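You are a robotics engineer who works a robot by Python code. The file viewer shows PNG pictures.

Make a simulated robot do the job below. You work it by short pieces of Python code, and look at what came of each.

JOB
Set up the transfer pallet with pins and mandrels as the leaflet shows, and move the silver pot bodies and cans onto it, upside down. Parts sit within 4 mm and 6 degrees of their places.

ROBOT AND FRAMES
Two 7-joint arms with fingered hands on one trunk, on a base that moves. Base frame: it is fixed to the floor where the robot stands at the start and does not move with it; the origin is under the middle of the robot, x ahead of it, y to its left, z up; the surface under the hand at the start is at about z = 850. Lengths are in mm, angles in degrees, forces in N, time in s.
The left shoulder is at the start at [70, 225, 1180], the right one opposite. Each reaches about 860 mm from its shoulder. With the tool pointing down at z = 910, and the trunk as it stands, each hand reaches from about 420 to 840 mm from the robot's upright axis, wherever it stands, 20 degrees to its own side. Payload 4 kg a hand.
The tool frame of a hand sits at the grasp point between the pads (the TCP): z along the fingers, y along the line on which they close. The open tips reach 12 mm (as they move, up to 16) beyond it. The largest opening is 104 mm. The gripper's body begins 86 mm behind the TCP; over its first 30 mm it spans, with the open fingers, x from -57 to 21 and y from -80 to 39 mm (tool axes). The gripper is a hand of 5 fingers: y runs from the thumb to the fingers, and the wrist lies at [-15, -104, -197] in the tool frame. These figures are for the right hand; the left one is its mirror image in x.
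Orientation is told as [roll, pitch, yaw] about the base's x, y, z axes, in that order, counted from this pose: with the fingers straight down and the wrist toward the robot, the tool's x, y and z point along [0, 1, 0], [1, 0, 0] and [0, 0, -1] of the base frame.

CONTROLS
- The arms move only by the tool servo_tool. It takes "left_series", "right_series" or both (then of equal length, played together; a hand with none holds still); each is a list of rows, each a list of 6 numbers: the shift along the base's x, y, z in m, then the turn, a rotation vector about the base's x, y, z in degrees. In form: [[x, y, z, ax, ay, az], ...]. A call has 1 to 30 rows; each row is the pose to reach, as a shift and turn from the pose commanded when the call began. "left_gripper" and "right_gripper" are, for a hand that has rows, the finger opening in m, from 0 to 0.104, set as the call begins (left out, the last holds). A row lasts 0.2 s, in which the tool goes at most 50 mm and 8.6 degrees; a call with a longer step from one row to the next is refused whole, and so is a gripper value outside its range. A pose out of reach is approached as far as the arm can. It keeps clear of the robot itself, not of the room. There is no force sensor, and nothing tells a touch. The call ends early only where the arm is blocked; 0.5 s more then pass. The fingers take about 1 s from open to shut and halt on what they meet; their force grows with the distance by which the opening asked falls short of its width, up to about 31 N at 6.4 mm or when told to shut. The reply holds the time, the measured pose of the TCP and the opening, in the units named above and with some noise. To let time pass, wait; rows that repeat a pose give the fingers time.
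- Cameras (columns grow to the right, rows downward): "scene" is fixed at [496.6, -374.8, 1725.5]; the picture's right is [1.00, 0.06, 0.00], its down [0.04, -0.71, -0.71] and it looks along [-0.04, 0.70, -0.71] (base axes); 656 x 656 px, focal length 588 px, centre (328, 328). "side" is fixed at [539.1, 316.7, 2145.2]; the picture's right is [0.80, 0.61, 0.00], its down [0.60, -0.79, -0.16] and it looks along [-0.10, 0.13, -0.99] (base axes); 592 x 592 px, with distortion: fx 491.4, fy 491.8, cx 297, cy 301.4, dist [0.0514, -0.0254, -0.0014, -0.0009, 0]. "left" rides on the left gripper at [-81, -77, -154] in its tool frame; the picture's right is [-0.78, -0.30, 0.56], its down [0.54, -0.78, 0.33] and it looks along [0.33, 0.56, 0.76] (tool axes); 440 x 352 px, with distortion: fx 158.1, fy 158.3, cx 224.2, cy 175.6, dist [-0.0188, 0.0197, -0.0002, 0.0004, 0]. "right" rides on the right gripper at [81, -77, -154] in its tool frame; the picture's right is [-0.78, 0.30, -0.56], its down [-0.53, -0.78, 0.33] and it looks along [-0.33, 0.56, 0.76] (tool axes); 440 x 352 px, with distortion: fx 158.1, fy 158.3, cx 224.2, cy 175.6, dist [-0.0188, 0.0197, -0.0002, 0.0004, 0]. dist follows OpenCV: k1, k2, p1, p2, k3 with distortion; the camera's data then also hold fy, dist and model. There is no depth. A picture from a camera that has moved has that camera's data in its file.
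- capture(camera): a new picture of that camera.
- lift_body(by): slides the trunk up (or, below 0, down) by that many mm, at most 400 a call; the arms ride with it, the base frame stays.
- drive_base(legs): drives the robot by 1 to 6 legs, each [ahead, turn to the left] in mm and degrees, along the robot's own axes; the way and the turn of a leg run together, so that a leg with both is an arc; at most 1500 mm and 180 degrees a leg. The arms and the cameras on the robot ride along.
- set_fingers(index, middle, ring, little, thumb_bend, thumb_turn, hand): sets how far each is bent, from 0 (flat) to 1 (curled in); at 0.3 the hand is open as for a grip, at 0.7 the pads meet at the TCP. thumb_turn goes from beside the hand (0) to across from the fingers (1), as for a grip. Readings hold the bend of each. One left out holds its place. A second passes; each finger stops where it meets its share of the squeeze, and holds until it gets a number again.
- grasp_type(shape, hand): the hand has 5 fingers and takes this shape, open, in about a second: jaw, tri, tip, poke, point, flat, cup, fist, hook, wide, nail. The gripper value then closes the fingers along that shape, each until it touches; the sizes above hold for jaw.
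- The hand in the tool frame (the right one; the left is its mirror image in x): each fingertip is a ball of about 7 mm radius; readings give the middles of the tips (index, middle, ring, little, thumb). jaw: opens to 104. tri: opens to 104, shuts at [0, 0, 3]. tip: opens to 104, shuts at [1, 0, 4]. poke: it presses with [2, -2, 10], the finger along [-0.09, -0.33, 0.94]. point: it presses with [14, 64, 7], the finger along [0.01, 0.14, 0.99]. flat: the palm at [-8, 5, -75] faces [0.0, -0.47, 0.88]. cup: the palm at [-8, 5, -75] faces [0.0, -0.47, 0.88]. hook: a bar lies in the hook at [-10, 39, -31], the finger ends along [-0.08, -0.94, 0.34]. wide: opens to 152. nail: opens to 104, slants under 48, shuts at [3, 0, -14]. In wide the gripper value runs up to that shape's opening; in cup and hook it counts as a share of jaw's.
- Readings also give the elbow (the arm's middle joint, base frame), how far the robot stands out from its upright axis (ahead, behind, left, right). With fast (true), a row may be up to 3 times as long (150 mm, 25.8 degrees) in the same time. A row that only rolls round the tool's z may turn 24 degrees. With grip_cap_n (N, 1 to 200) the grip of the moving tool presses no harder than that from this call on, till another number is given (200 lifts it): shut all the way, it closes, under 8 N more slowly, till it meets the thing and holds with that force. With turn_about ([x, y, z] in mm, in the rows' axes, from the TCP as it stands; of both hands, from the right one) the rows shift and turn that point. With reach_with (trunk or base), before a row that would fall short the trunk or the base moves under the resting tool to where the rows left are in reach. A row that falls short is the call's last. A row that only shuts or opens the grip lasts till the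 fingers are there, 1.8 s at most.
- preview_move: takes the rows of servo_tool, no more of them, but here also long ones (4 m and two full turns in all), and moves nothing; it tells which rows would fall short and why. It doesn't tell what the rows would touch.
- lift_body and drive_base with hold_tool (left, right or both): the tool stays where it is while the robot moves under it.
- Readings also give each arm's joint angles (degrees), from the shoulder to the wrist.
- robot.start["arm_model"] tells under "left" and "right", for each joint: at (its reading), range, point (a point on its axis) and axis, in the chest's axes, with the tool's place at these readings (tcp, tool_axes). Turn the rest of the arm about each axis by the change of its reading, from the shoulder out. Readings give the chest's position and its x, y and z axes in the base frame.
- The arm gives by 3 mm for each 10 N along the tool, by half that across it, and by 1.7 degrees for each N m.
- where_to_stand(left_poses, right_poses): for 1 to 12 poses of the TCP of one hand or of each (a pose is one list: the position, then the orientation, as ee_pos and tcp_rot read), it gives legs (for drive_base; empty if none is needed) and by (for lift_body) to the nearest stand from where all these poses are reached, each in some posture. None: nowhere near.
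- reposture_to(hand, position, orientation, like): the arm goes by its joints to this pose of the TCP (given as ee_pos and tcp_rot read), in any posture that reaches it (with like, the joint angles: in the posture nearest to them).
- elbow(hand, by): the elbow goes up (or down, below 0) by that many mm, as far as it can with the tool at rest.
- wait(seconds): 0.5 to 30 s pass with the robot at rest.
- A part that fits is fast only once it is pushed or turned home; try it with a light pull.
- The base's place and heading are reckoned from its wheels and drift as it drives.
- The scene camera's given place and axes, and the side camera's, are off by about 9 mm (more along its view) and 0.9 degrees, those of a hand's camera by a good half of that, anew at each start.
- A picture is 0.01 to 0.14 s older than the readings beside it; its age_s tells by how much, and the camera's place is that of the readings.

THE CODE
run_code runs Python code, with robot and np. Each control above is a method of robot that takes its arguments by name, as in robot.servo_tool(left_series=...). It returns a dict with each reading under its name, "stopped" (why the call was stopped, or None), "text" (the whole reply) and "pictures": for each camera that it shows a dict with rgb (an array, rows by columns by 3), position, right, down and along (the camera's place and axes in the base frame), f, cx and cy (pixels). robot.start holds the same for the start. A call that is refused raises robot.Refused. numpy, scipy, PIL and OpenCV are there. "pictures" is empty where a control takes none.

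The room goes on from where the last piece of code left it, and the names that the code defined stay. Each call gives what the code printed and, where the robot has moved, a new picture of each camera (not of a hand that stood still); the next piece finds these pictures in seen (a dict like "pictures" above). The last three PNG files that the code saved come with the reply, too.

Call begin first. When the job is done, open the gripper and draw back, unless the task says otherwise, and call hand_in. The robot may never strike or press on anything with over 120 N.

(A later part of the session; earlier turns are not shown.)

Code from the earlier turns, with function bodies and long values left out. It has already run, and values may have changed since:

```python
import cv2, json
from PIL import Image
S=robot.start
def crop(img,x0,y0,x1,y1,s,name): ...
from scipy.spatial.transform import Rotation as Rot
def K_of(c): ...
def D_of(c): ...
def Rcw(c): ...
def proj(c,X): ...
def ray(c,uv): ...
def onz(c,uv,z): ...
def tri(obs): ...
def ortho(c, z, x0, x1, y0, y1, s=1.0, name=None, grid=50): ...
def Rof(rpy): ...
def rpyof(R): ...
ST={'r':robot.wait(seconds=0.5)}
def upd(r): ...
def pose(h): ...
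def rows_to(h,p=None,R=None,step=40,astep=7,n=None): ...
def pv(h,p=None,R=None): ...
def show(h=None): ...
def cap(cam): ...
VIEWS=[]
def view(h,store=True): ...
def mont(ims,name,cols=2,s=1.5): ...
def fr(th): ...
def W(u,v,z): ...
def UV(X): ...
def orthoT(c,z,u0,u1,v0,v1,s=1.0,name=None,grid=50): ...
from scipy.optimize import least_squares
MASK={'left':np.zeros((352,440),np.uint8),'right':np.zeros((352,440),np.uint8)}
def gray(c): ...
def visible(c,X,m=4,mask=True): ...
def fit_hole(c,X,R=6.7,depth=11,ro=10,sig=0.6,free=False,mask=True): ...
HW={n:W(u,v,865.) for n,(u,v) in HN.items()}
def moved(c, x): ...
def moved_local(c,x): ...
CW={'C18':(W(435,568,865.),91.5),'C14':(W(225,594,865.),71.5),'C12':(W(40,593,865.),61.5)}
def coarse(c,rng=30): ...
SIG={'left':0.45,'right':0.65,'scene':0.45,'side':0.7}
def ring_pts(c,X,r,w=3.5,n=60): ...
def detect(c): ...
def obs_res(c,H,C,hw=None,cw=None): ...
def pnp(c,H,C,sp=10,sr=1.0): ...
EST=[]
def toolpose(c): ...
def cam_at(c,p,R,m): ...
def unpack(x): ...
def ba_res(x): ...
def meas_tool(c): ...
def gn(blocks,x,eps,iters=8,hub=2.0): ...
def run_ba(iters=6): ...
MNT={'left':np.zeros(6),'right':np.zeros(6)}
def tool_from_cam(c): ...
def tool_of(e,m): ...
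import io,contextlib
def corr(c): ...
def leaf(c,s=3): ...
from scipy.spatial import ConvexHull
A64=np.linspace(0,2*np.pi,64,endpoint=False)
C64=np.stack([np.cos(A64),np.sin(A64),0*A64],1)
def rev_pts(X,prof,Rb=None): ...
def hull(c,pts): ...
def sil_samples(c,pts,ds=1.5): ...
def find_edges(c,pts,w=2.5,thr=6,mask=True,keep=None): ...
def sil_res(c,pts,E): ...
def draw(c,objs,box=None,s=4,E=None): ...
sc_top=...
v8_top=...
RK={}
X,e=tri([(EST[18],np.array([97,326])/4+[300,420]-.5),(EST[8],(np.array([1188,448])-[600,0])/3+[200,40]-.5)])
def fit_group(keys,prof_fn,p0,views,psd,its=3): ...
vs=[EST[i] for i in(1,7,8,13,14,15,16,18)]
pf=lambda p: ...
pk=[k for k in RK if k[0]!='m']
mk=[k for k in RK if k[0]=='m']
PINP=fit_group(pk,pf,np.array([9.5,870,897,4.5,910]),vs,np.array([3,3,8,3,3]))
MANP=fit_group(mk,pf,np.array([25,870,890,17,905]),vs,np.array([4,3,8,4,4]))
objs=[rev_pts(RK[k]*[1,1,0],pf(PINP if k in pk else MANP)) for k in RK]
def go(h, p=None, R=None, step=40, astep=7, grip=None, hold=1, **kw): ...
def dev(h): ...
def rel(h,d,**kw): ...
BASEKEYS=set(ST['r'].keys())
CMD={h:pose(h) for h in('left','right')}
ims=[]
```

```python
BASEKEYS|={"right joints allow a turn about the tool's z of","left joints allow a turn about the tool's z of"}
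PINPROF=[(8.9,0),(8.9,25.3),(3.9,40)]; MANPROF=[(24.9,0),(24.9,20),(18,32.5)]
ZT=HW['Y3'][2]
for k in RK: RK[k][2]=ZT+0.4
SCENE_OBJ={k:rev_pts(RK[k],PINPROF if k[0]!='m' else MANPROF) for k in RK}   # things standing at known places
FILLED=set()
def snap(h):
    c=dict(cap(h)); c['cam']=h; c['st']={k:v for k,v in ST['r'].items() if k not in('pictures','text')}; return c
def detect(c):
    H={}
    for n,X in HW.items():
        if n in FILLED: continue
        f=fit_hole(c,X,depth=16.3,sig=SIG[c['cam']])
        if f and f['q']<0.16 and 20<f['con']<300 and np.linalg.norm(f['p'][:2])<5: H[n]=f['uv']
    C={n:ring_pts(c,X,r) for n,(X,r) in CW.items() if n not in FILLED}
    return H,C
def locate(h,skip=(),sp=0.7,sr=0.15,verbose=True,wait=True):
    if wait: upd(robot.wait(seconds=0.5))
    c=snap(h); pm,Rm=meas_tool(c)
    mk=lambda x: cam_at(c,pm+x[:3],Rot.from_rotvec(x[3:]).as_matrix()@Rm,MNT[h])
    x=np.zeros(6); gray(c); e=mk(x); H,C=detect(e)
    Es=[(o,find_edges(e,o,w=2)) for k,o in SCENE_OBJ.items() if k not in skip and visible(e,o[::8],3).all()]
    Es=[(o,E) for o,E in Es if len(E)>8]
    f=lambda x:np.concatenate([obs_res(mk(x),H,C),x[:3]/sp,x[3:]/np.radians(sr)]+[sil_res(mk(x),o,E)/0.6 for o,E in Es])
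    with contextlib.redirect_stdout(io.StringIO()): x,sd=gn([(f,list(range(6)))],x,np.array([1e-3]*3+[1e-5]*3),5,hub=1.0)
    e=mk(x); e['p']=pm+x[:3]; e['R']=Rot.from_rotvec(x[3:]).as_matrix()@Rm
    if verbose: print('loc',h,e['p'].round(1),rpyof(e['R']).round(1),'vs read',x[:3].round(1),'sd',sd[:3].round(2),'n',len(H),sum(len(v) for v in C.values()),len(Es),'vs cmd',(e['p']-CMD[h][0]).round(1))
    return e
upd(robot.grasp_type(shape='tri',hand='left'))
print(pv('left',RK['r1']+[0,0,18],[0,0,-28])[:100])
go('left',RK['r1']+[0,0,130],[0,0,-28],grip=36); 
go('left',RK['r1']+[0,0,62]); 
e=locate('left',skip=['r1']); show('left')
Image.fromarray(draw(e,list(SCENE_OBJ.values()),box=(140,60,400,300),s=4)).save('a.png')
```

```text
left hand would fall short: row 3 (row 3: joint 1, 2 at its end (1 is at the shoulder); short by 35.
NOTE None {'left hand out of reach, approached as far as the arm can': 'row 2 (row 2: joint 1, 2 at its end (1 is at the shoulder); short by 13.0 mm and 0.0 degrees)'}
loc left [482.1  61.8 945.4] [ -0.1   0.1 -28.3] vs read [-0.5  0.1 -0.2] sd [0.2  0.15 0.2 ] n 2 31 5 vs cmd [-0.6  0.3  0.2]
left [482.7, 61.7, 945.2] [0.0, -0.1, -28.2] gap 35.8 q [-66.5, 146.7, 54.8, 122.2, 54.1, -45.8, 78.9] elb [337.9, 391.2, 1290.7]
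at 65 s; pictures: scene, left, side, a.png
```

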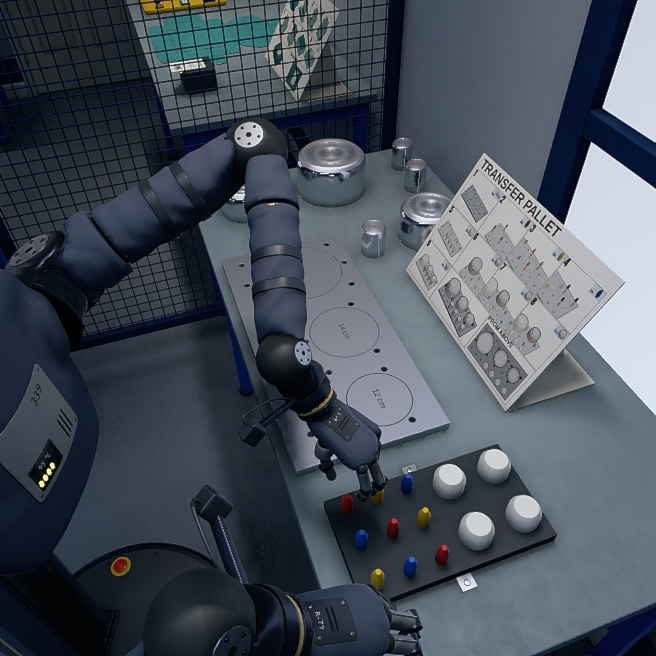

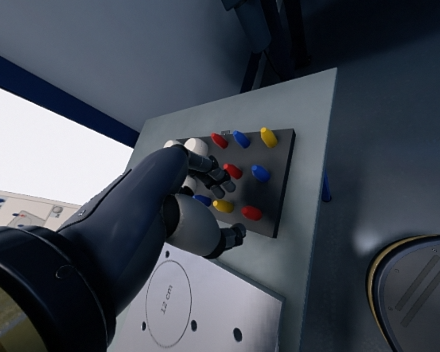

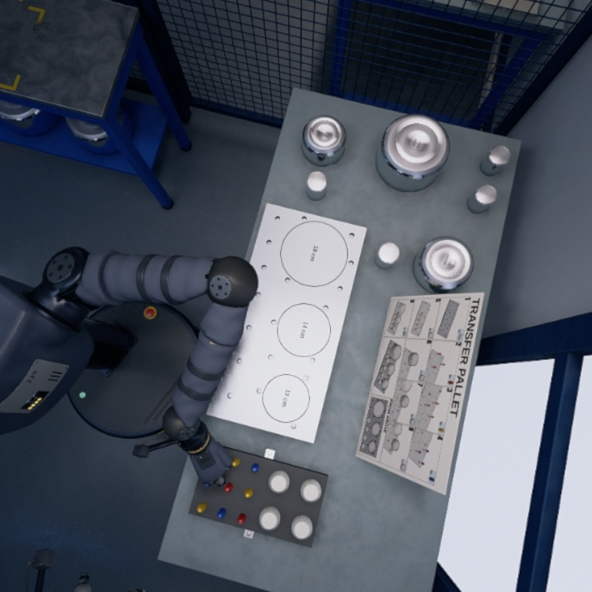

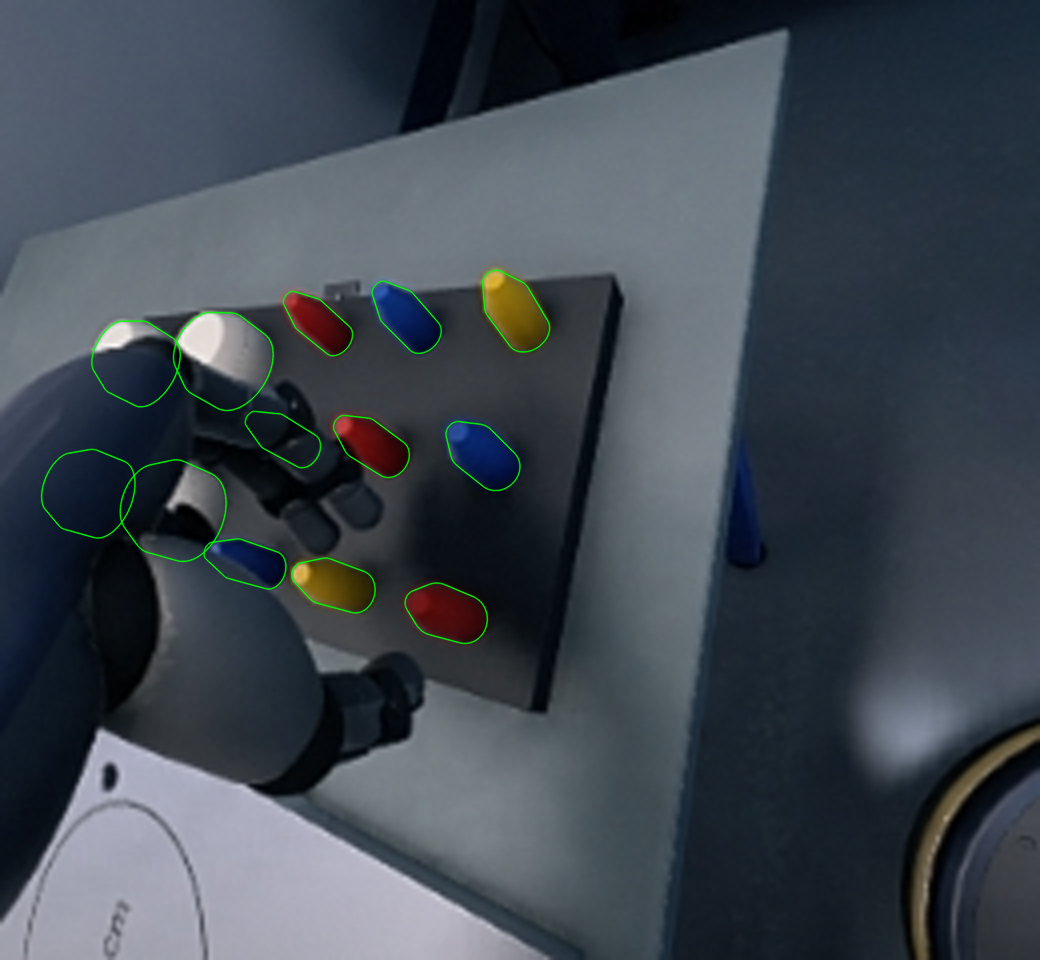

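```python
AM=S['arm_model']
def fk(h,q,chest=None,full=False):
    m=AM[h]; Rm=np.eye(3); t=np.zeros(3); pts=[]; axs=[]
    for i in range(7):
        a=np.array(m['axis'][i]); a=a/np.linalg.norm(a); p=np.array(m['point'][i])
        pts.append(Rm@p+t); axs.append(Rm@a)
        Ri=Rot.from_rotvec(a*np.radians(q[i]-m['at'][i])).as_matrix()
        t=t+Rm@(p-Ri@p); Rm=Rm@Ri
    tcp=Rm@np.array(m['tcp'])+t; Rt=Rm@np.array(m['tool_axes']).T
    if chest is None: chest=chest_now()
    cp,cR=chest
    if full: return cR@tcp+cp,cR@Rt,np.array(pts)@cR.T+cp,np.array(axs)@cR.T
    return cR@tcp+cp,cR@Rt
def chest_now(): return np.array(ST['r']['chest position']),np.array(ST['r']['chest axes']).T
def ik(h,p,R,q0,chest=None,w=0.02):
    if np.ndim(R)==1: R=Rof(R)
    rg=np.array(AM[h]['range']); mid=rg.mean(1); half=(rg[:,1]-rg[:,0])/2
    def f(q):
        a,b=fk(h,q,chest); return np.r_[a-p,Rot.from_matrix(b@R.T).as_rotvec(degrees=True)*3,w*(q-q0)*0.1,((q-mid)/half)**5*0.5]
    s=least_squares(f,np.clip(q0,rg[:,0]+1,rg[:,1]-1),bounds=(rg[:,0],rg[:,1]),max_nfev=60)
    return s.x,np.linalg.norm(s.fun[:6]),np.minimum(s.x-rg[:,0],rg[:,1]-s.x).min()
def qnow(h): return np.array(ST['r'][h+'_joint angles'])
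for c in VIEWS[2:8]:
    st=c['st']; a,b=fk('left',st['left_joint angles'],(np.array(st['chest position']),np.array(st['chest axes']).T)); print((a-st['left_ee_pos']).round(1))
q0=np.array([70,35,-60,108,58,-87,12.])
for k in RK:
    q,e_,m=ik('left',RK[k]+[0,0,18],[0,0,-28],q0); print(k,q.round(),round(e_,1),round(m),fk('left',q,full=True)[2][3].round())
for k in ['R1','R2','R3','Y1','Y2','Y3','B1','B2','B3','M1','M4']:
  for yaw in(-28,10):
    q,e_,m=ik('left',HW[k]+[0,0,18],[0,0,yaw],np.array([40,40,-20,108,58,-87,12.])); print(k,yaw,q.round(),round(e_,1),round(m),fk('left',q,full=True)[2][3].round())
print(ST['r']['chest position'])
```

```text
[ 0.1 -0.3  0.1]
[ 0.1 -1.2  0.4]
[0.9 0.2 0. ]
[-0.3 -0.7  0.6]
[-1.4 -0.9 -0.4]
[ 0.1 -1.   0.2]
r1 [ 56.  38. -71. 119.  39. -74.  48.] 0.0 25 [ 299.  413. 1040.]
y1 [ 56.  38. -66. 111.  43. -71.  39.] 0.0 33 [ 299.  413. 1040.]
b1 [ 57.  37. -63. 101.  47. -67.  31.] 0.0 43 [ 305.  407. 1042.]
b2 [ 60.  28. -73. 111.  38. -76.  50.] 0.0 33 [ 333.  362. 1040.]
r2 [ 59.  28. -69. 102.  41. -72.  41.] 0.0 42 [ 332.  362. 1038.]
y2 [ 60.  27. -66.  93.  45. -68.  32.] 0.0 47 [ 336.  357. 1041.]
y3 [ 63.  18. -75. 100.  37. -75.  50.] 0.0 40 [ 356.  307. 1042.]
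b3 [ 63.  18. -72.  92.  40. -71.  42.] 0.0 41 [ 357.  309. 1046.]
r3 [ 63.  17. -68.  82.  43. -67.  33.] 0.0 40 [ 359.  303. 1047.]
m1 [ 61.  31. -62.  84.  52. -63.  20.] 0.0 52 [ 329.  378. 1051.]
m2 [ 66.  24. -61.  61.  60. -58.   3.] 0.0 47 [ 355.  343. 1068.]
m3 [ 65.  17. -64.  70.  49. -62.  20.] 0.0 40 [ 364.  301. 1057.]
m4 [ 71.   9. -63.  42.  60. -54.   1.] 0.0 32 [ 384.  256. 1089.]
R1 -28 [ 24.  56.  23.  53.  69. -90. -68.] 0.0 25 [ 158.  503. 1031.]
R1 10 [  5.  52.  31.  77.  55. -75. -20.] 0.0 40 [104. 493. 994.]
R2 -28 [-29.  57.  58.  71.  90. -90. -71.] 0.0 25 [  -2.  512. 1037.]
R2 10 [-25.  44.  65.  91.  65. -82. -32.] 0.0 33 [-18. 465. 976.]
R3 -28 [-26.  48.  48. 105.  81. -83. -42.] 0.0 32 [-11. 478. 988.]
R3 10 [-25.  38.  48. 120.  53. -81.  -3.] 0.0 24 [-24. 439. 951.]
Y1 -28 [  3.  59.  16.  87.  80. -75. -39.] 0.0 40 [  96.  510. 1020.]
Y1 10 [ -4.  54.  20. 102.  51. -72.   9.] 0.0 42 [ 73. 496. 996.]
Y2 -28 [ 18.  55.  -7.  98.  69. -71. -17.] 0.0 44 [ 145.  495. 1011.]
Y2 10 [ 18.  59. -17. 109.  42. -73.  36.] 0.0 35 [ 142.  505. 1025.]
Y3 -28 [-20.  48.  32. 120.  71. -78. -22.] 0.0 24 [ 13. 478. 980.]
Y3 10 [-30.  56.  27. 132.  44. -72.  33.] 0.0 12 [  -4.  504. 1024.]
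B1 -28 [ 23.  51. -13. 100.  63. -72. -11.] 0.0 43 [ 168.  480. 1000.]
B1 10 [ 26.  55. -25. 110.  37. -77.  42.] 0.0 34 [ 172.  489. 1015.]
B2 -28 [ 37.  39. -28.  97.  51. -75.   1.] 0.0 40 [241. 423. 984.]
B2 10 [ 40.  37. -38. 104.  26. -86.  47.] 0.0 29 [255. 413. 986.]
B3 -28 [ 19.  58. -24. 123.  54. -68.  14.] 0.0 21 [ 146.  500. 1018.]
B3 10 [ 30.  55. -41. 129.  29. -88.  63.] 0.0 15 [ 181.  488. 1019.]
M1 -28 [-32.  38.  50. 124.  77. -85. -34.] 0.0 20 [-51. 440. 964.]
M1 10 [-34.  32.  47. 137.  49. -81.   7.] 0.0 7 [-71. 412. 951.]
M4 -28 [ 19.  57. -32. 135.  44. -72.  28.] 0.0 9 [ 147.  496. 1013.]
M4 10 [ 41.  54. -61. 139.  26. -96.  79.] 0.0 5 [ 213.  482. 1035.]
[-0.6, -0.1, 1184.6]
at 65 s; pictures: none, as the robot has not moved
```

```python
def lift(by,**kw):
    r=upd(robot.lift_body(by=by,**kw))
    for h in CMD: CMD[h]=pose(h)
    return r
def repost(h,p,rpy,like=None):
    a=dict(hand=h,position=[float(v) for v in p],orientation=[float(v) for v in rpy])
    if like is not None: a['like']=[float(v) for v in like]
    r=upd(robot.reposture_to(**a)); CMD[h]=(np.array(p,float),Rof(rpy)); print('dev',dev(h)); return r
lift(140); show()
p=RK['r1']+[0,0,200]
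q,e_,m=ik('left',p,[0,0,-28],np.array([56,38,-71,119,39,-74,48.])); print(q.round(),e_,m)
r=repost('left',p,[0,0,-28],q); show('left'); print(r['text'][-400:])
```

```text
left [482.8, 61.7, 1084.9] [0.0, 0.0, -28.2] gap 35.8 q [-66.1, 146.7, 54.8, 122.2, 54.6, -45.7, 78.7] elb [333.4, 390.9, 1426.8]
right [485.9, -201.4, 1240.2] [0.2, 0.1, 19.9] gap 103.9 q [103.6, 62.5, -82.8, 122.4, -98.5, 74.9, -137.3] elb [236.3, -510.3, 1365.5]
[ 67.  40. -74. 122.  46. -76.  52.] 0.002553244814435642 22.105680586356158
dev [-0.2 -0.3 -0.8 -0.1 -0.  -0. ]
left [482.9, 60.0, 1070.4] [-0.1, -0.1, -28.0] gap 35.8 q [64.4, 38.8, -71.9, 121.6, 45.4, -77.0, 50.4] elb [313.9, 415.6, 1214.0]
, 59.3, 0.2], [-42.7, 57.2, -19.0], [0.1, -58.4, 2.2]]
right_joint angles: [103.8, 62.4, -83.1, 122.4, -98.5, 74.8, -137.3]
right_elbow: [233.4, -509.4, 1367.7]
trunk travel left (down, up): [-820.0, 120.0]
robot x, y, heading: [0.7, -2.2, -0.1]
stands out: [564.0, 270.0, 489.0, 577.0]
chest position: [0.0, -0.3, 1323.7]
chest axes: [[1.0, 0.0, -0.0002], [0.0, 1.0, 0.0002], [0.0002, -0.0002, 1.0]]
at 72 s; pictures: scene, right, left, side
```

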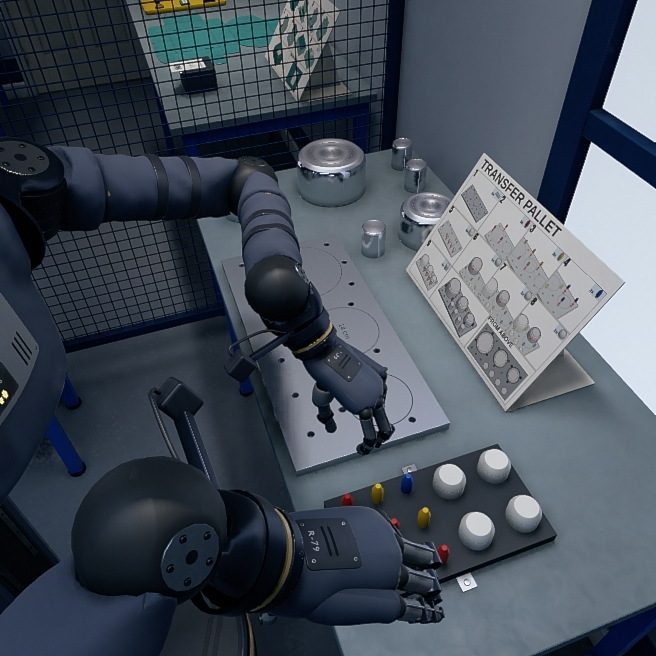

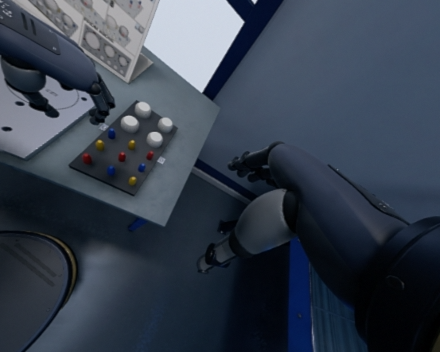

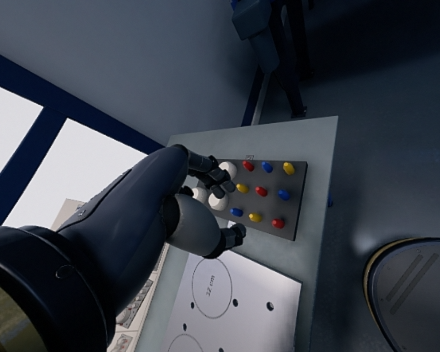

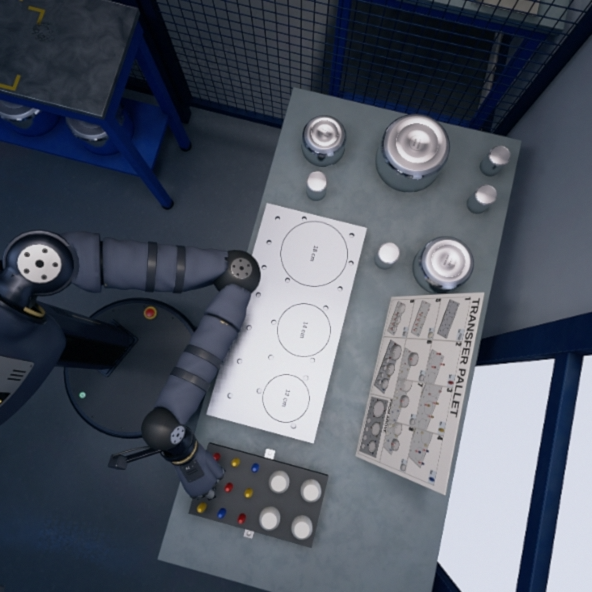

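```python
def settle(h,p,R,skip=(),tol=0.35,n=4,verbose=True):
    if np.ndim(R)==1: R=Rof(R)
    for i in range(n):
        e=locate(h,skip,verbose=verbose); d=np.asarray(p)-e['p']; dr=Rot.from_matrix(R@e['R'].T)
        if (np.linalg.norm(d[:2])<tol and abs(d[2])<1 and np.degrees(dr.magnitude())<0.4) or i==n-1: break
        go(h,CMD[h][0]+d,dr.as_matrix()@CMD[h][1])
    return e
go('right',[430,-300,1100],[0,0,10])
G=RK['r1']+[0,0,18]
go('left',G+[0,0,45],[0,0,-28],grip=34,step=30)
e=settle('left',G+[0,0,45],[0,0,-28],skip=['r1'])
rel('left',[0,0,-45],step=12)
e=settle('left',G,[0,0,-28],skip=['r1']); show('left')
Image.fromarray(draw(e,list(SCENE_OBJ.values()),box=(170,110,330,270),s=6)).save('a.png')
```

```text
dev left [ 3.4  1.   1.  -0.  -0.1 -0. ]
loc left [486.1  61.1 935.5] [ -0.1  -0.  -28. ] vs read [-1.3 -0.2 -0.4] sd [0.21 0.18 0.23] n 1 25 4 vs cmd [2.9 0.8 1.4]
dev left [ 4.  -0.8  1.  -0.2 -0.  -0. ]
loc left [483.2  59.7 933.5] [ -0.1   0.  -28. ] vs read [ 0.3  0.6 -0.1] sd [0.21 0.18 0.23] n 1 25 4 vs cmd [2.9 0.2 0.7]
loc left [481.4  60.3 934.2] [  0.    0.  -27.9] vs read [-0.5 -0.1  0.3] sd [0.21 0.18 0.23] n 2 25 4 vs cmd [1.2 0.3 0.7]
loc left [482.6  59.4 934.2] [ -0.1  -0.  -28. ] vs read [-0.   0.1 -0.3] sd [0.21 0.18 0.23] n 1 25 4 vs cmd [ 0.6 -0.5  0.7]
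loc left [482.2  61.  888.7] [ -0.3  -0.2 -28.1] vs read [-0.5  0.1  0.2] sd [0.28 0.15 0.25] n 0 9 4 vs cmd [0.2 1.1 0.2]
loc left [483.5  60.  889.4] [  0.3   0.  -28.1] vs read [-0.2 -0.1  0.8] sd [0.28 0.14 0.25] n 0 9 4 vs cmd [0.6 0.8 0.4]
loc left [482.9  59.6 889.2] [  0.3   0.1 -28.1] vs read [-0.   1.1 -0.4] sd [0.27 0.14 0.25] n 0 10 4 vs cmd [0.3 0.1 0.4]
loc left [483.   59.4 889. ] [ -0.1  -0.1 -27.6] vs read [-0.   1.1 -0.4] sd [0.28 0.14 0.25] n 0 9 4 vs cmd [ 0.2 -0.8  0.2]
left [482.9, 59.2, 889.6] [-0.2, 0.0, -27.6] gap 34.9 q [46.9, 35.9, -81.2, 105.8, 23.4, -57.1, 52.3] elb [276.2, 401.6, 1136.4]
at 84 s; pictures: scene, right, left, side, a.png
```

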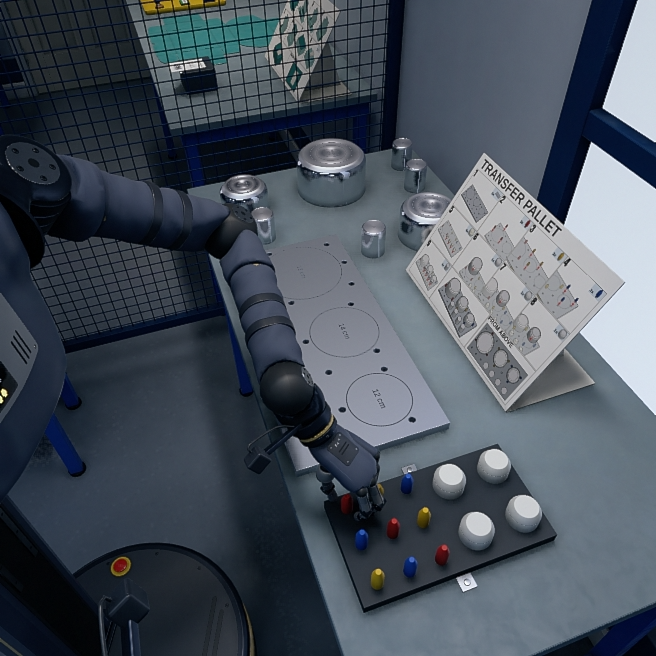

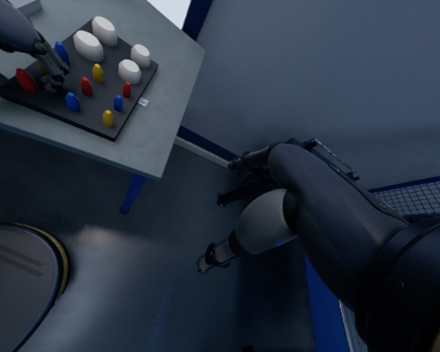

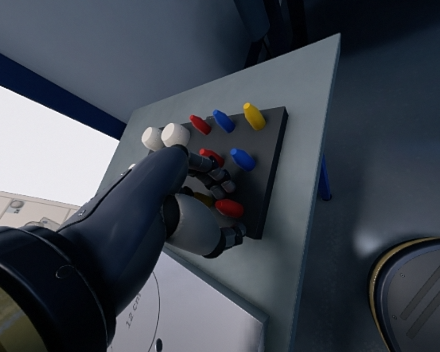

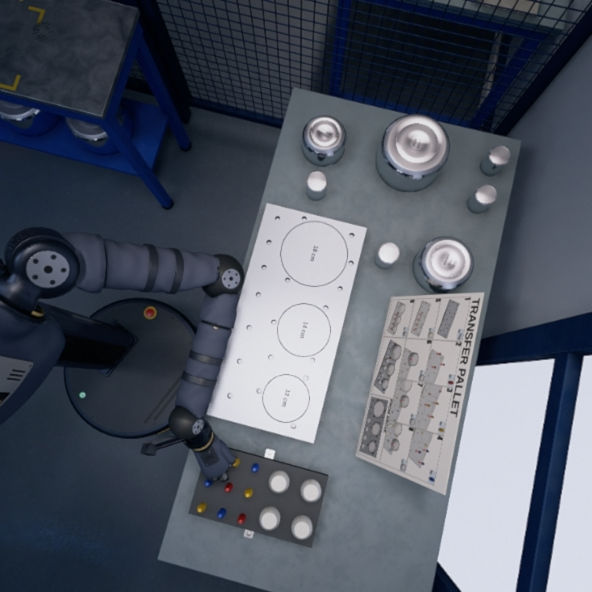

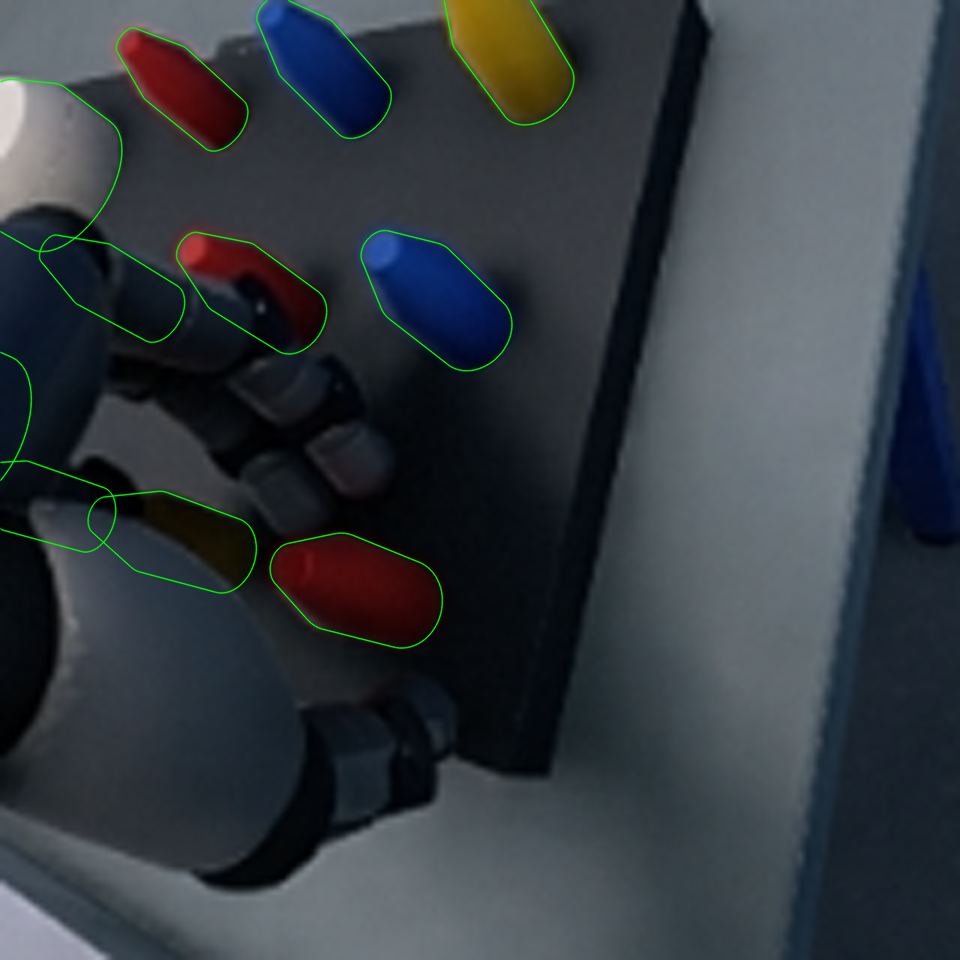

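```python
def tips(h): r=ST['r']; print('gap',r[h+'_finger_gap'],r[h+'_fingertips'])
go('left',grip=0,hold=6,grip_cap_n=18); tips('left')
e1=locate('left',skip=['r1'])
pin=SCENE_OBJ.pop('r1')
rel('left',[0,0,24],step=4); tips('left')
e2=locate('left')
rel('left',[0,0,40],step=15); tips('left')
e3=locate('left')
def inhand(e,ref,pts): return (pts-ref['p'])@ref['R']@e['R'].T+e['p']
mont([draw(e,[inhand(e,e1,pin)],box=(200,170,270,245),s=6) for e in(e1,e2,e3)],'a.png',3,1)
```

```text
gap 11.3 [[-8.4, 9.3, 4.6], [9.3, 10.7, 3.4], [24.6, -7.0, -64.4], [35.8, -7.6, -68.6], [0.0, -14.2, 1.8]]
loc left [483.1  60.3 889. ] [ -0.2  -0.1 -27.7] vs read [-0.4  0.9 -0.2] sd [0.28 0.15 0.25] n 0 9 4 vs cmd [0.3 0.1 0.2]
gap 11.3 [[-8.4, 9.3, 4.6], [9.3, 10.7, 3.4], [25.4, -4.3, -65.1], [37.2, -4.8, -70.7], [0.0, -14.2, 1.8]]
loc left [482.3  60.8 911.5] [ -0.2  -0.  -27.6] vs read [-1.   0.1  0.5] sd [0.19 0.17 0.21] n 1 15 4 vs cmd [-0.5  0.6 -1.3]
gap 11.6 [[-8.4, 9.3, 4.6], [9.3, 10.7, 3.4], [25.4, -4.3, -65.1], [37.2, -4.8, -70.7], [0.0, -14.2, 1.8]]
loc left [482.9  59.9 952.2] [ -0.   -0.  -27.6] vs read [ 0.3  0.  -0.4] sd [0.21 0.16 0.21] n 2 36 5 vs cmd [ 0.1 -0.3 -0.6]
at 90 s; pictures: scene, left, side, a.png
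```

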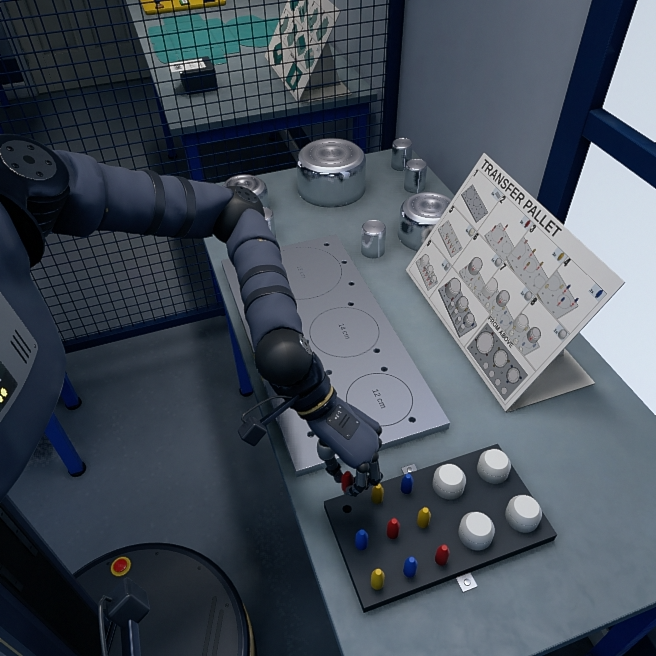

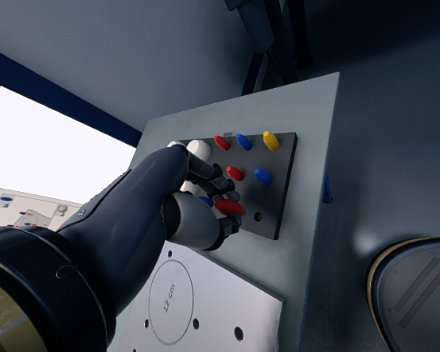

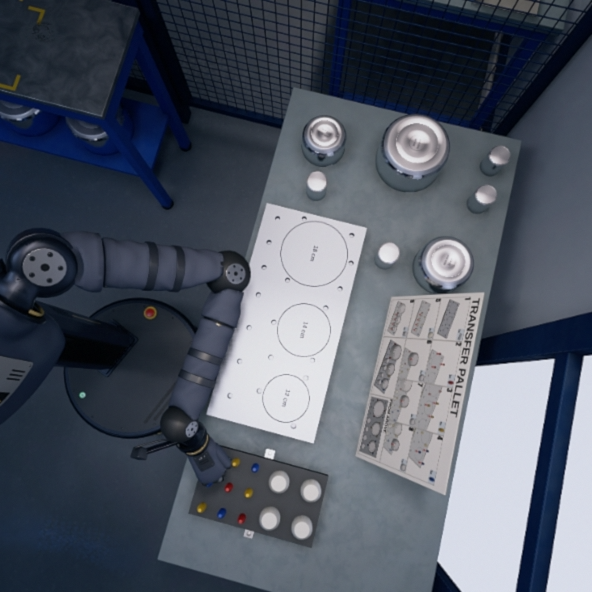

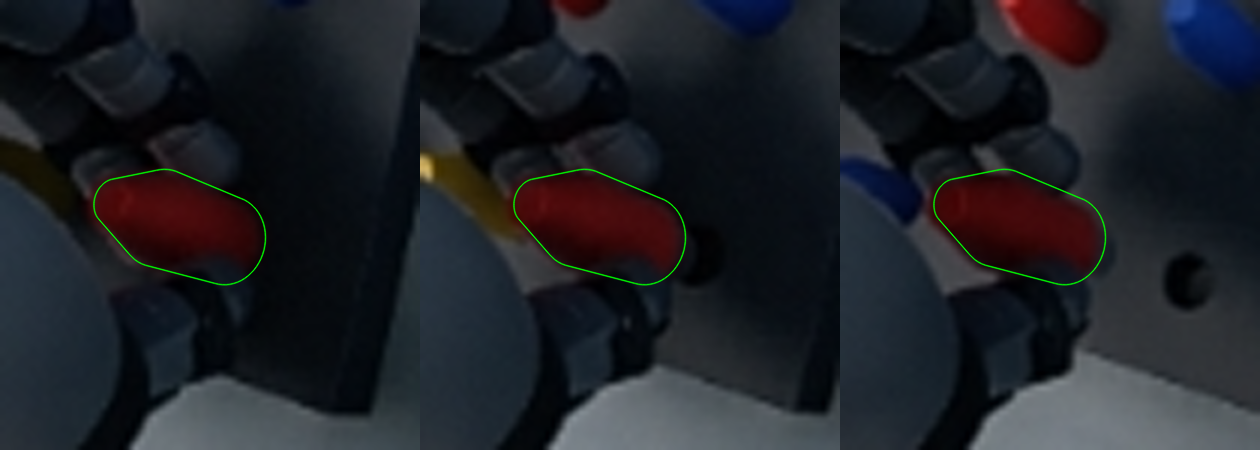

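```python
REF=e1
go('left',[470,190,1040]); 
print(pv('right',[560,90,1000],[0,-50,55])[:300])
q,e_,m=ik('right',np.array([560,90,1000.]),[0,-50,55],qnow('right')); print(q.round(),e_,m,fk('right',q,full=True)[2].round())
```

```text
dev left [ 1.6 -2.5 -2.7  0.   0.   0.1]
every row is in reach
right fingertips at the last pose, as now bent (base frame): [[577.0, 126.0, 1041.0], [592.0, 117.0, 1041.0], [604.0, 105.0, 1043.0], [607.0, 83.0, 1054.0], [538.0, 60.0, 951.0]]
[  36.   24.  -65.   89. -155.   -0. -163.] 0.0034665331363164424 8.786991547343405 [[  70. -155. 1325.]
 [  70. -225. 1325.]
 [ 123. -265. 1252.]
 [ 259. -342. 1080.]
 [ 326. -269. 1059.]
 [ 447.  -97. 1047.]
 [ 479.  -52. 1044.]]
at 92 s; pictures: scene, left, side
```

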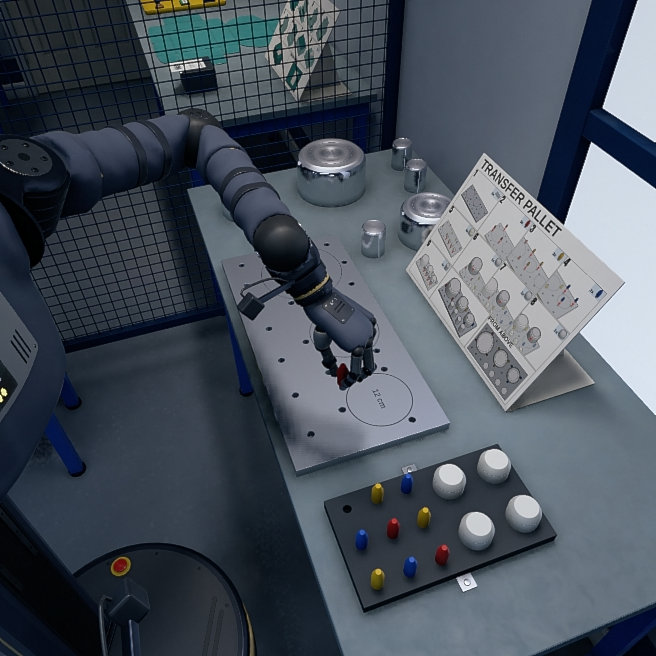

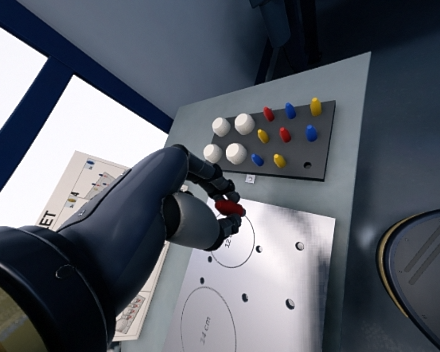

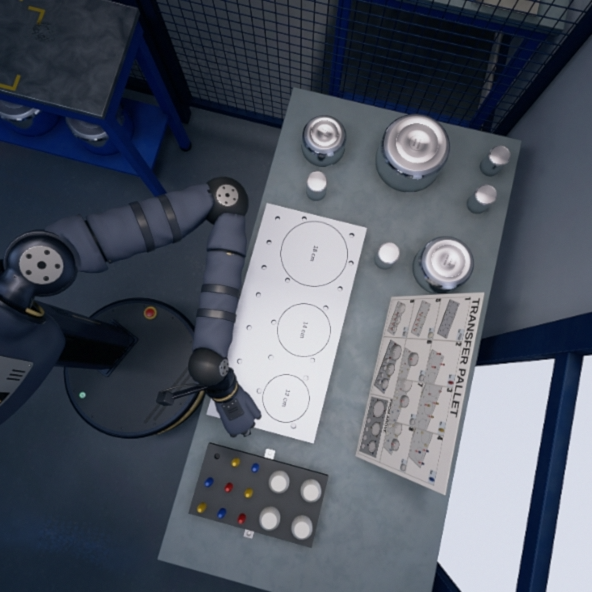

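```python
go('left',[470,190,1100])
go('right',[500,-80,1040],[0,-35,40],grip=30)
go('right',[560,90,1000],[0,-35,55])
show()
upd(robot.wait(seconds=0.5)); er=corr(snap('right')); el=locate('left')
PINLOC=(pin-REF['p'])@REF['R']
Xb=(RK['r1']-REF['p'])@REF['R']; print('pin base in tool',Xb)
o=PINLOC@el['R'].T+el['p']
u,v=proj(er,Xb@el['R'].T+el['p']).astype(int)
Image.fromarray(draw(er,[o],box=(u-45,v-60,u+45,v+35),s=10)).save('a.png')
```

```text
dev right [-3.9  1.1  1.3 -0.5  0.  -0.1]
left [470.8, 187.5, 1099.0] [-0.1, -0.1, -27.6] gap 11.0 q [66.7, 63.9, -69.7, 127.7, 59.8, -65.2, 38.0] elb [223.7, 511.1, 1270.6]
right [556.1, 91.1, 1001.3] [-0.3, -34.6, 55.1] gap 30.1 q [46.3, 24.8, -71.7, 93.5, -151.1, 19.2, -156.9] elb [294.7, -344.5, 1120.5]
loc left [ 472.   188.6 1098.1] [ -0.    0.1 -27.6] vs read [ 0.5  0.4 -0.4] sd [0.37 0.32 0.24] n 5 50 11 vs cmd [ 2.  -1.4 -1.9]
pin base in tool [ 0.04742066 -0.02174001 17.8266549 ]
at 98 s; pictures: scene, right, left, side, a.png
```

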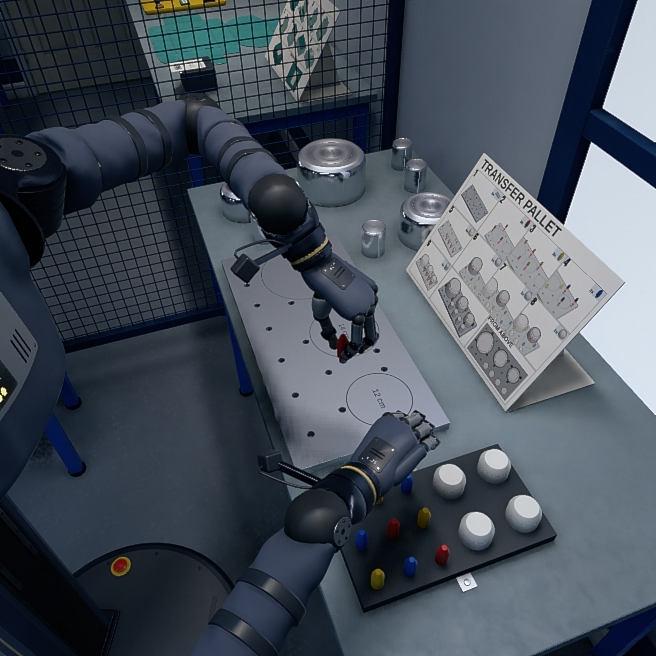

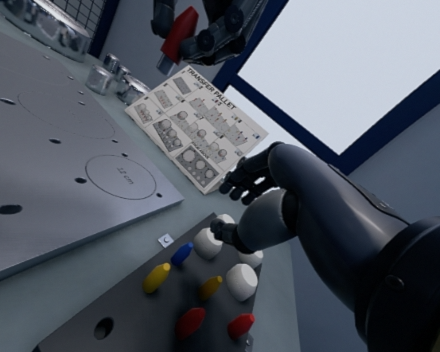

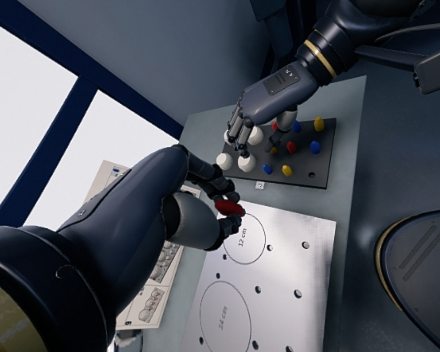

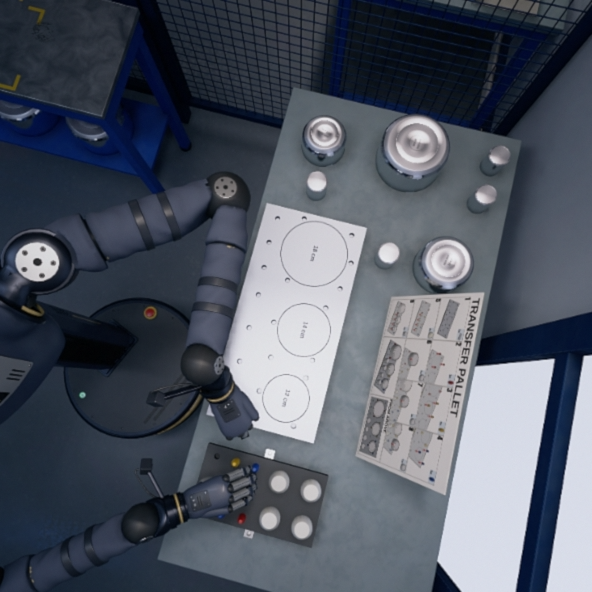

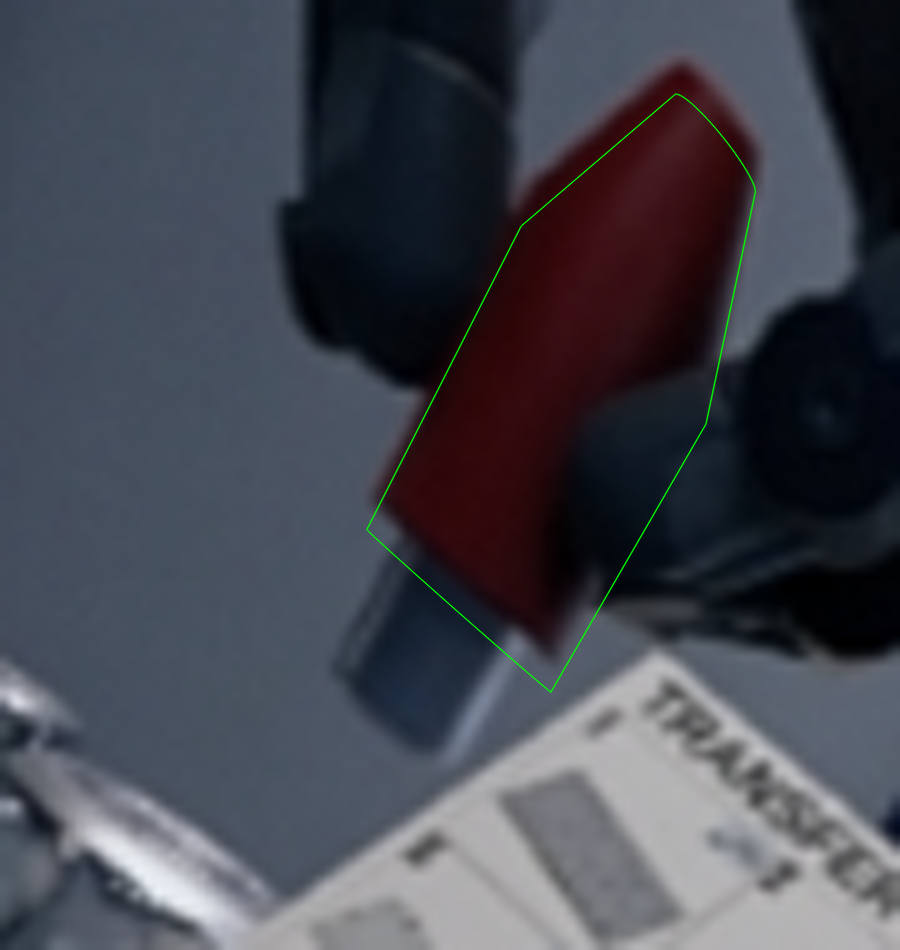

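```python
go('right',[500,-100,1040],[0,-20,30]); go('right',[400,-330,1100],[0,0,0])
sdp=lambda x,y: np.array([x,y])/4+[270,80]-.5
scp=lambda x,y: np.array([x,y])/4+[190,120]-.5
tops={'p12':(sdp(217,208),scp(212,258)),'p18':(sdp(588,248),scp(566,125)),'p14':(sdp(712,720),scp(960,340)),'c1':(sdp(187,405),scp(287,373)),'c2':(sdp(476,692),scp(734,425)),'c3':(sdp(864,458),scp(905,175)),'c4':(sdp(921,301),scp(848,89))}
PT={}
for k,(a,b) in tops.items():
    X,e=tri([(EST[19],a),(EST[18],b)]); PT[k]=X; print(k,X.round(1),UV(X).round(1),e)
Z0=ZT-20
def potprof(r,h,f): return [(r,0)]+[(r-f+f*np.cos(a),h-f+f*np.sin(a)) for a in np.linspace(0,np.pi/2,5)]
DIM={'p12':[60,75,12],'p14':[70,85,12],'p18':[90,110,14],'c1':[26,75,3],'c2':[26,75,3],'c3':[26,75,3],'c4':[26,75,3]}
for k in DIM: DIM[k][1]=PT[k][2]-Z0
objs=[rev_pts(np.r_[PT[k][:2],Z0],potprof(*DIM[k])) for k in PT]
Image.fromarray(draw(EST[18],objs,s=4)).save('a.png'); Image.fromarray(draw(EST[19],objs,s=4)).save('b.png')
```

```text
dev right [ 2.8  4.   3.1 -0.2 -0.1  0.1]
dev right [-3.3  2.7  2.9  0.  -0.1  0.1]
p12 [193.6 890.2 925. ] [748.3 519.5 925. ] [array([0.4, 0.3]), array([-0.6, -0.1])]
p18 [409.7 993.9 961.2] [761.4 758.9 961.2] [array([0.4, 0.3]), array([-0.5, -0.1])]
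p14 [650.4 797.  935.6] [487.4 905.9 935.6] [array([0.1, 0.1]), array([-0.1, -0. ])]
c1 [258.3 769.5 923.7] [612.  533.1 923.7] [array([0., 0.]), array([-0., -0.])]
c2 [520.7 726.9 923. ] [472.3 759.2 923. ] [array([-0.2, -0.2]), array([0.3, 0. ])]
c3 [ 629.9 1003.3  923.3] [685.9 965.9 923.3] [array([-0., -0.]), array([0., 0.])]
c4 [ 597.7 1113.4  924.4] [799.9 978.3 924.4] [array([-0.4, -0.3]), array([0.5, 0. ])]
at 102 s; pictures: scene, right, side, a.png, b.png
```

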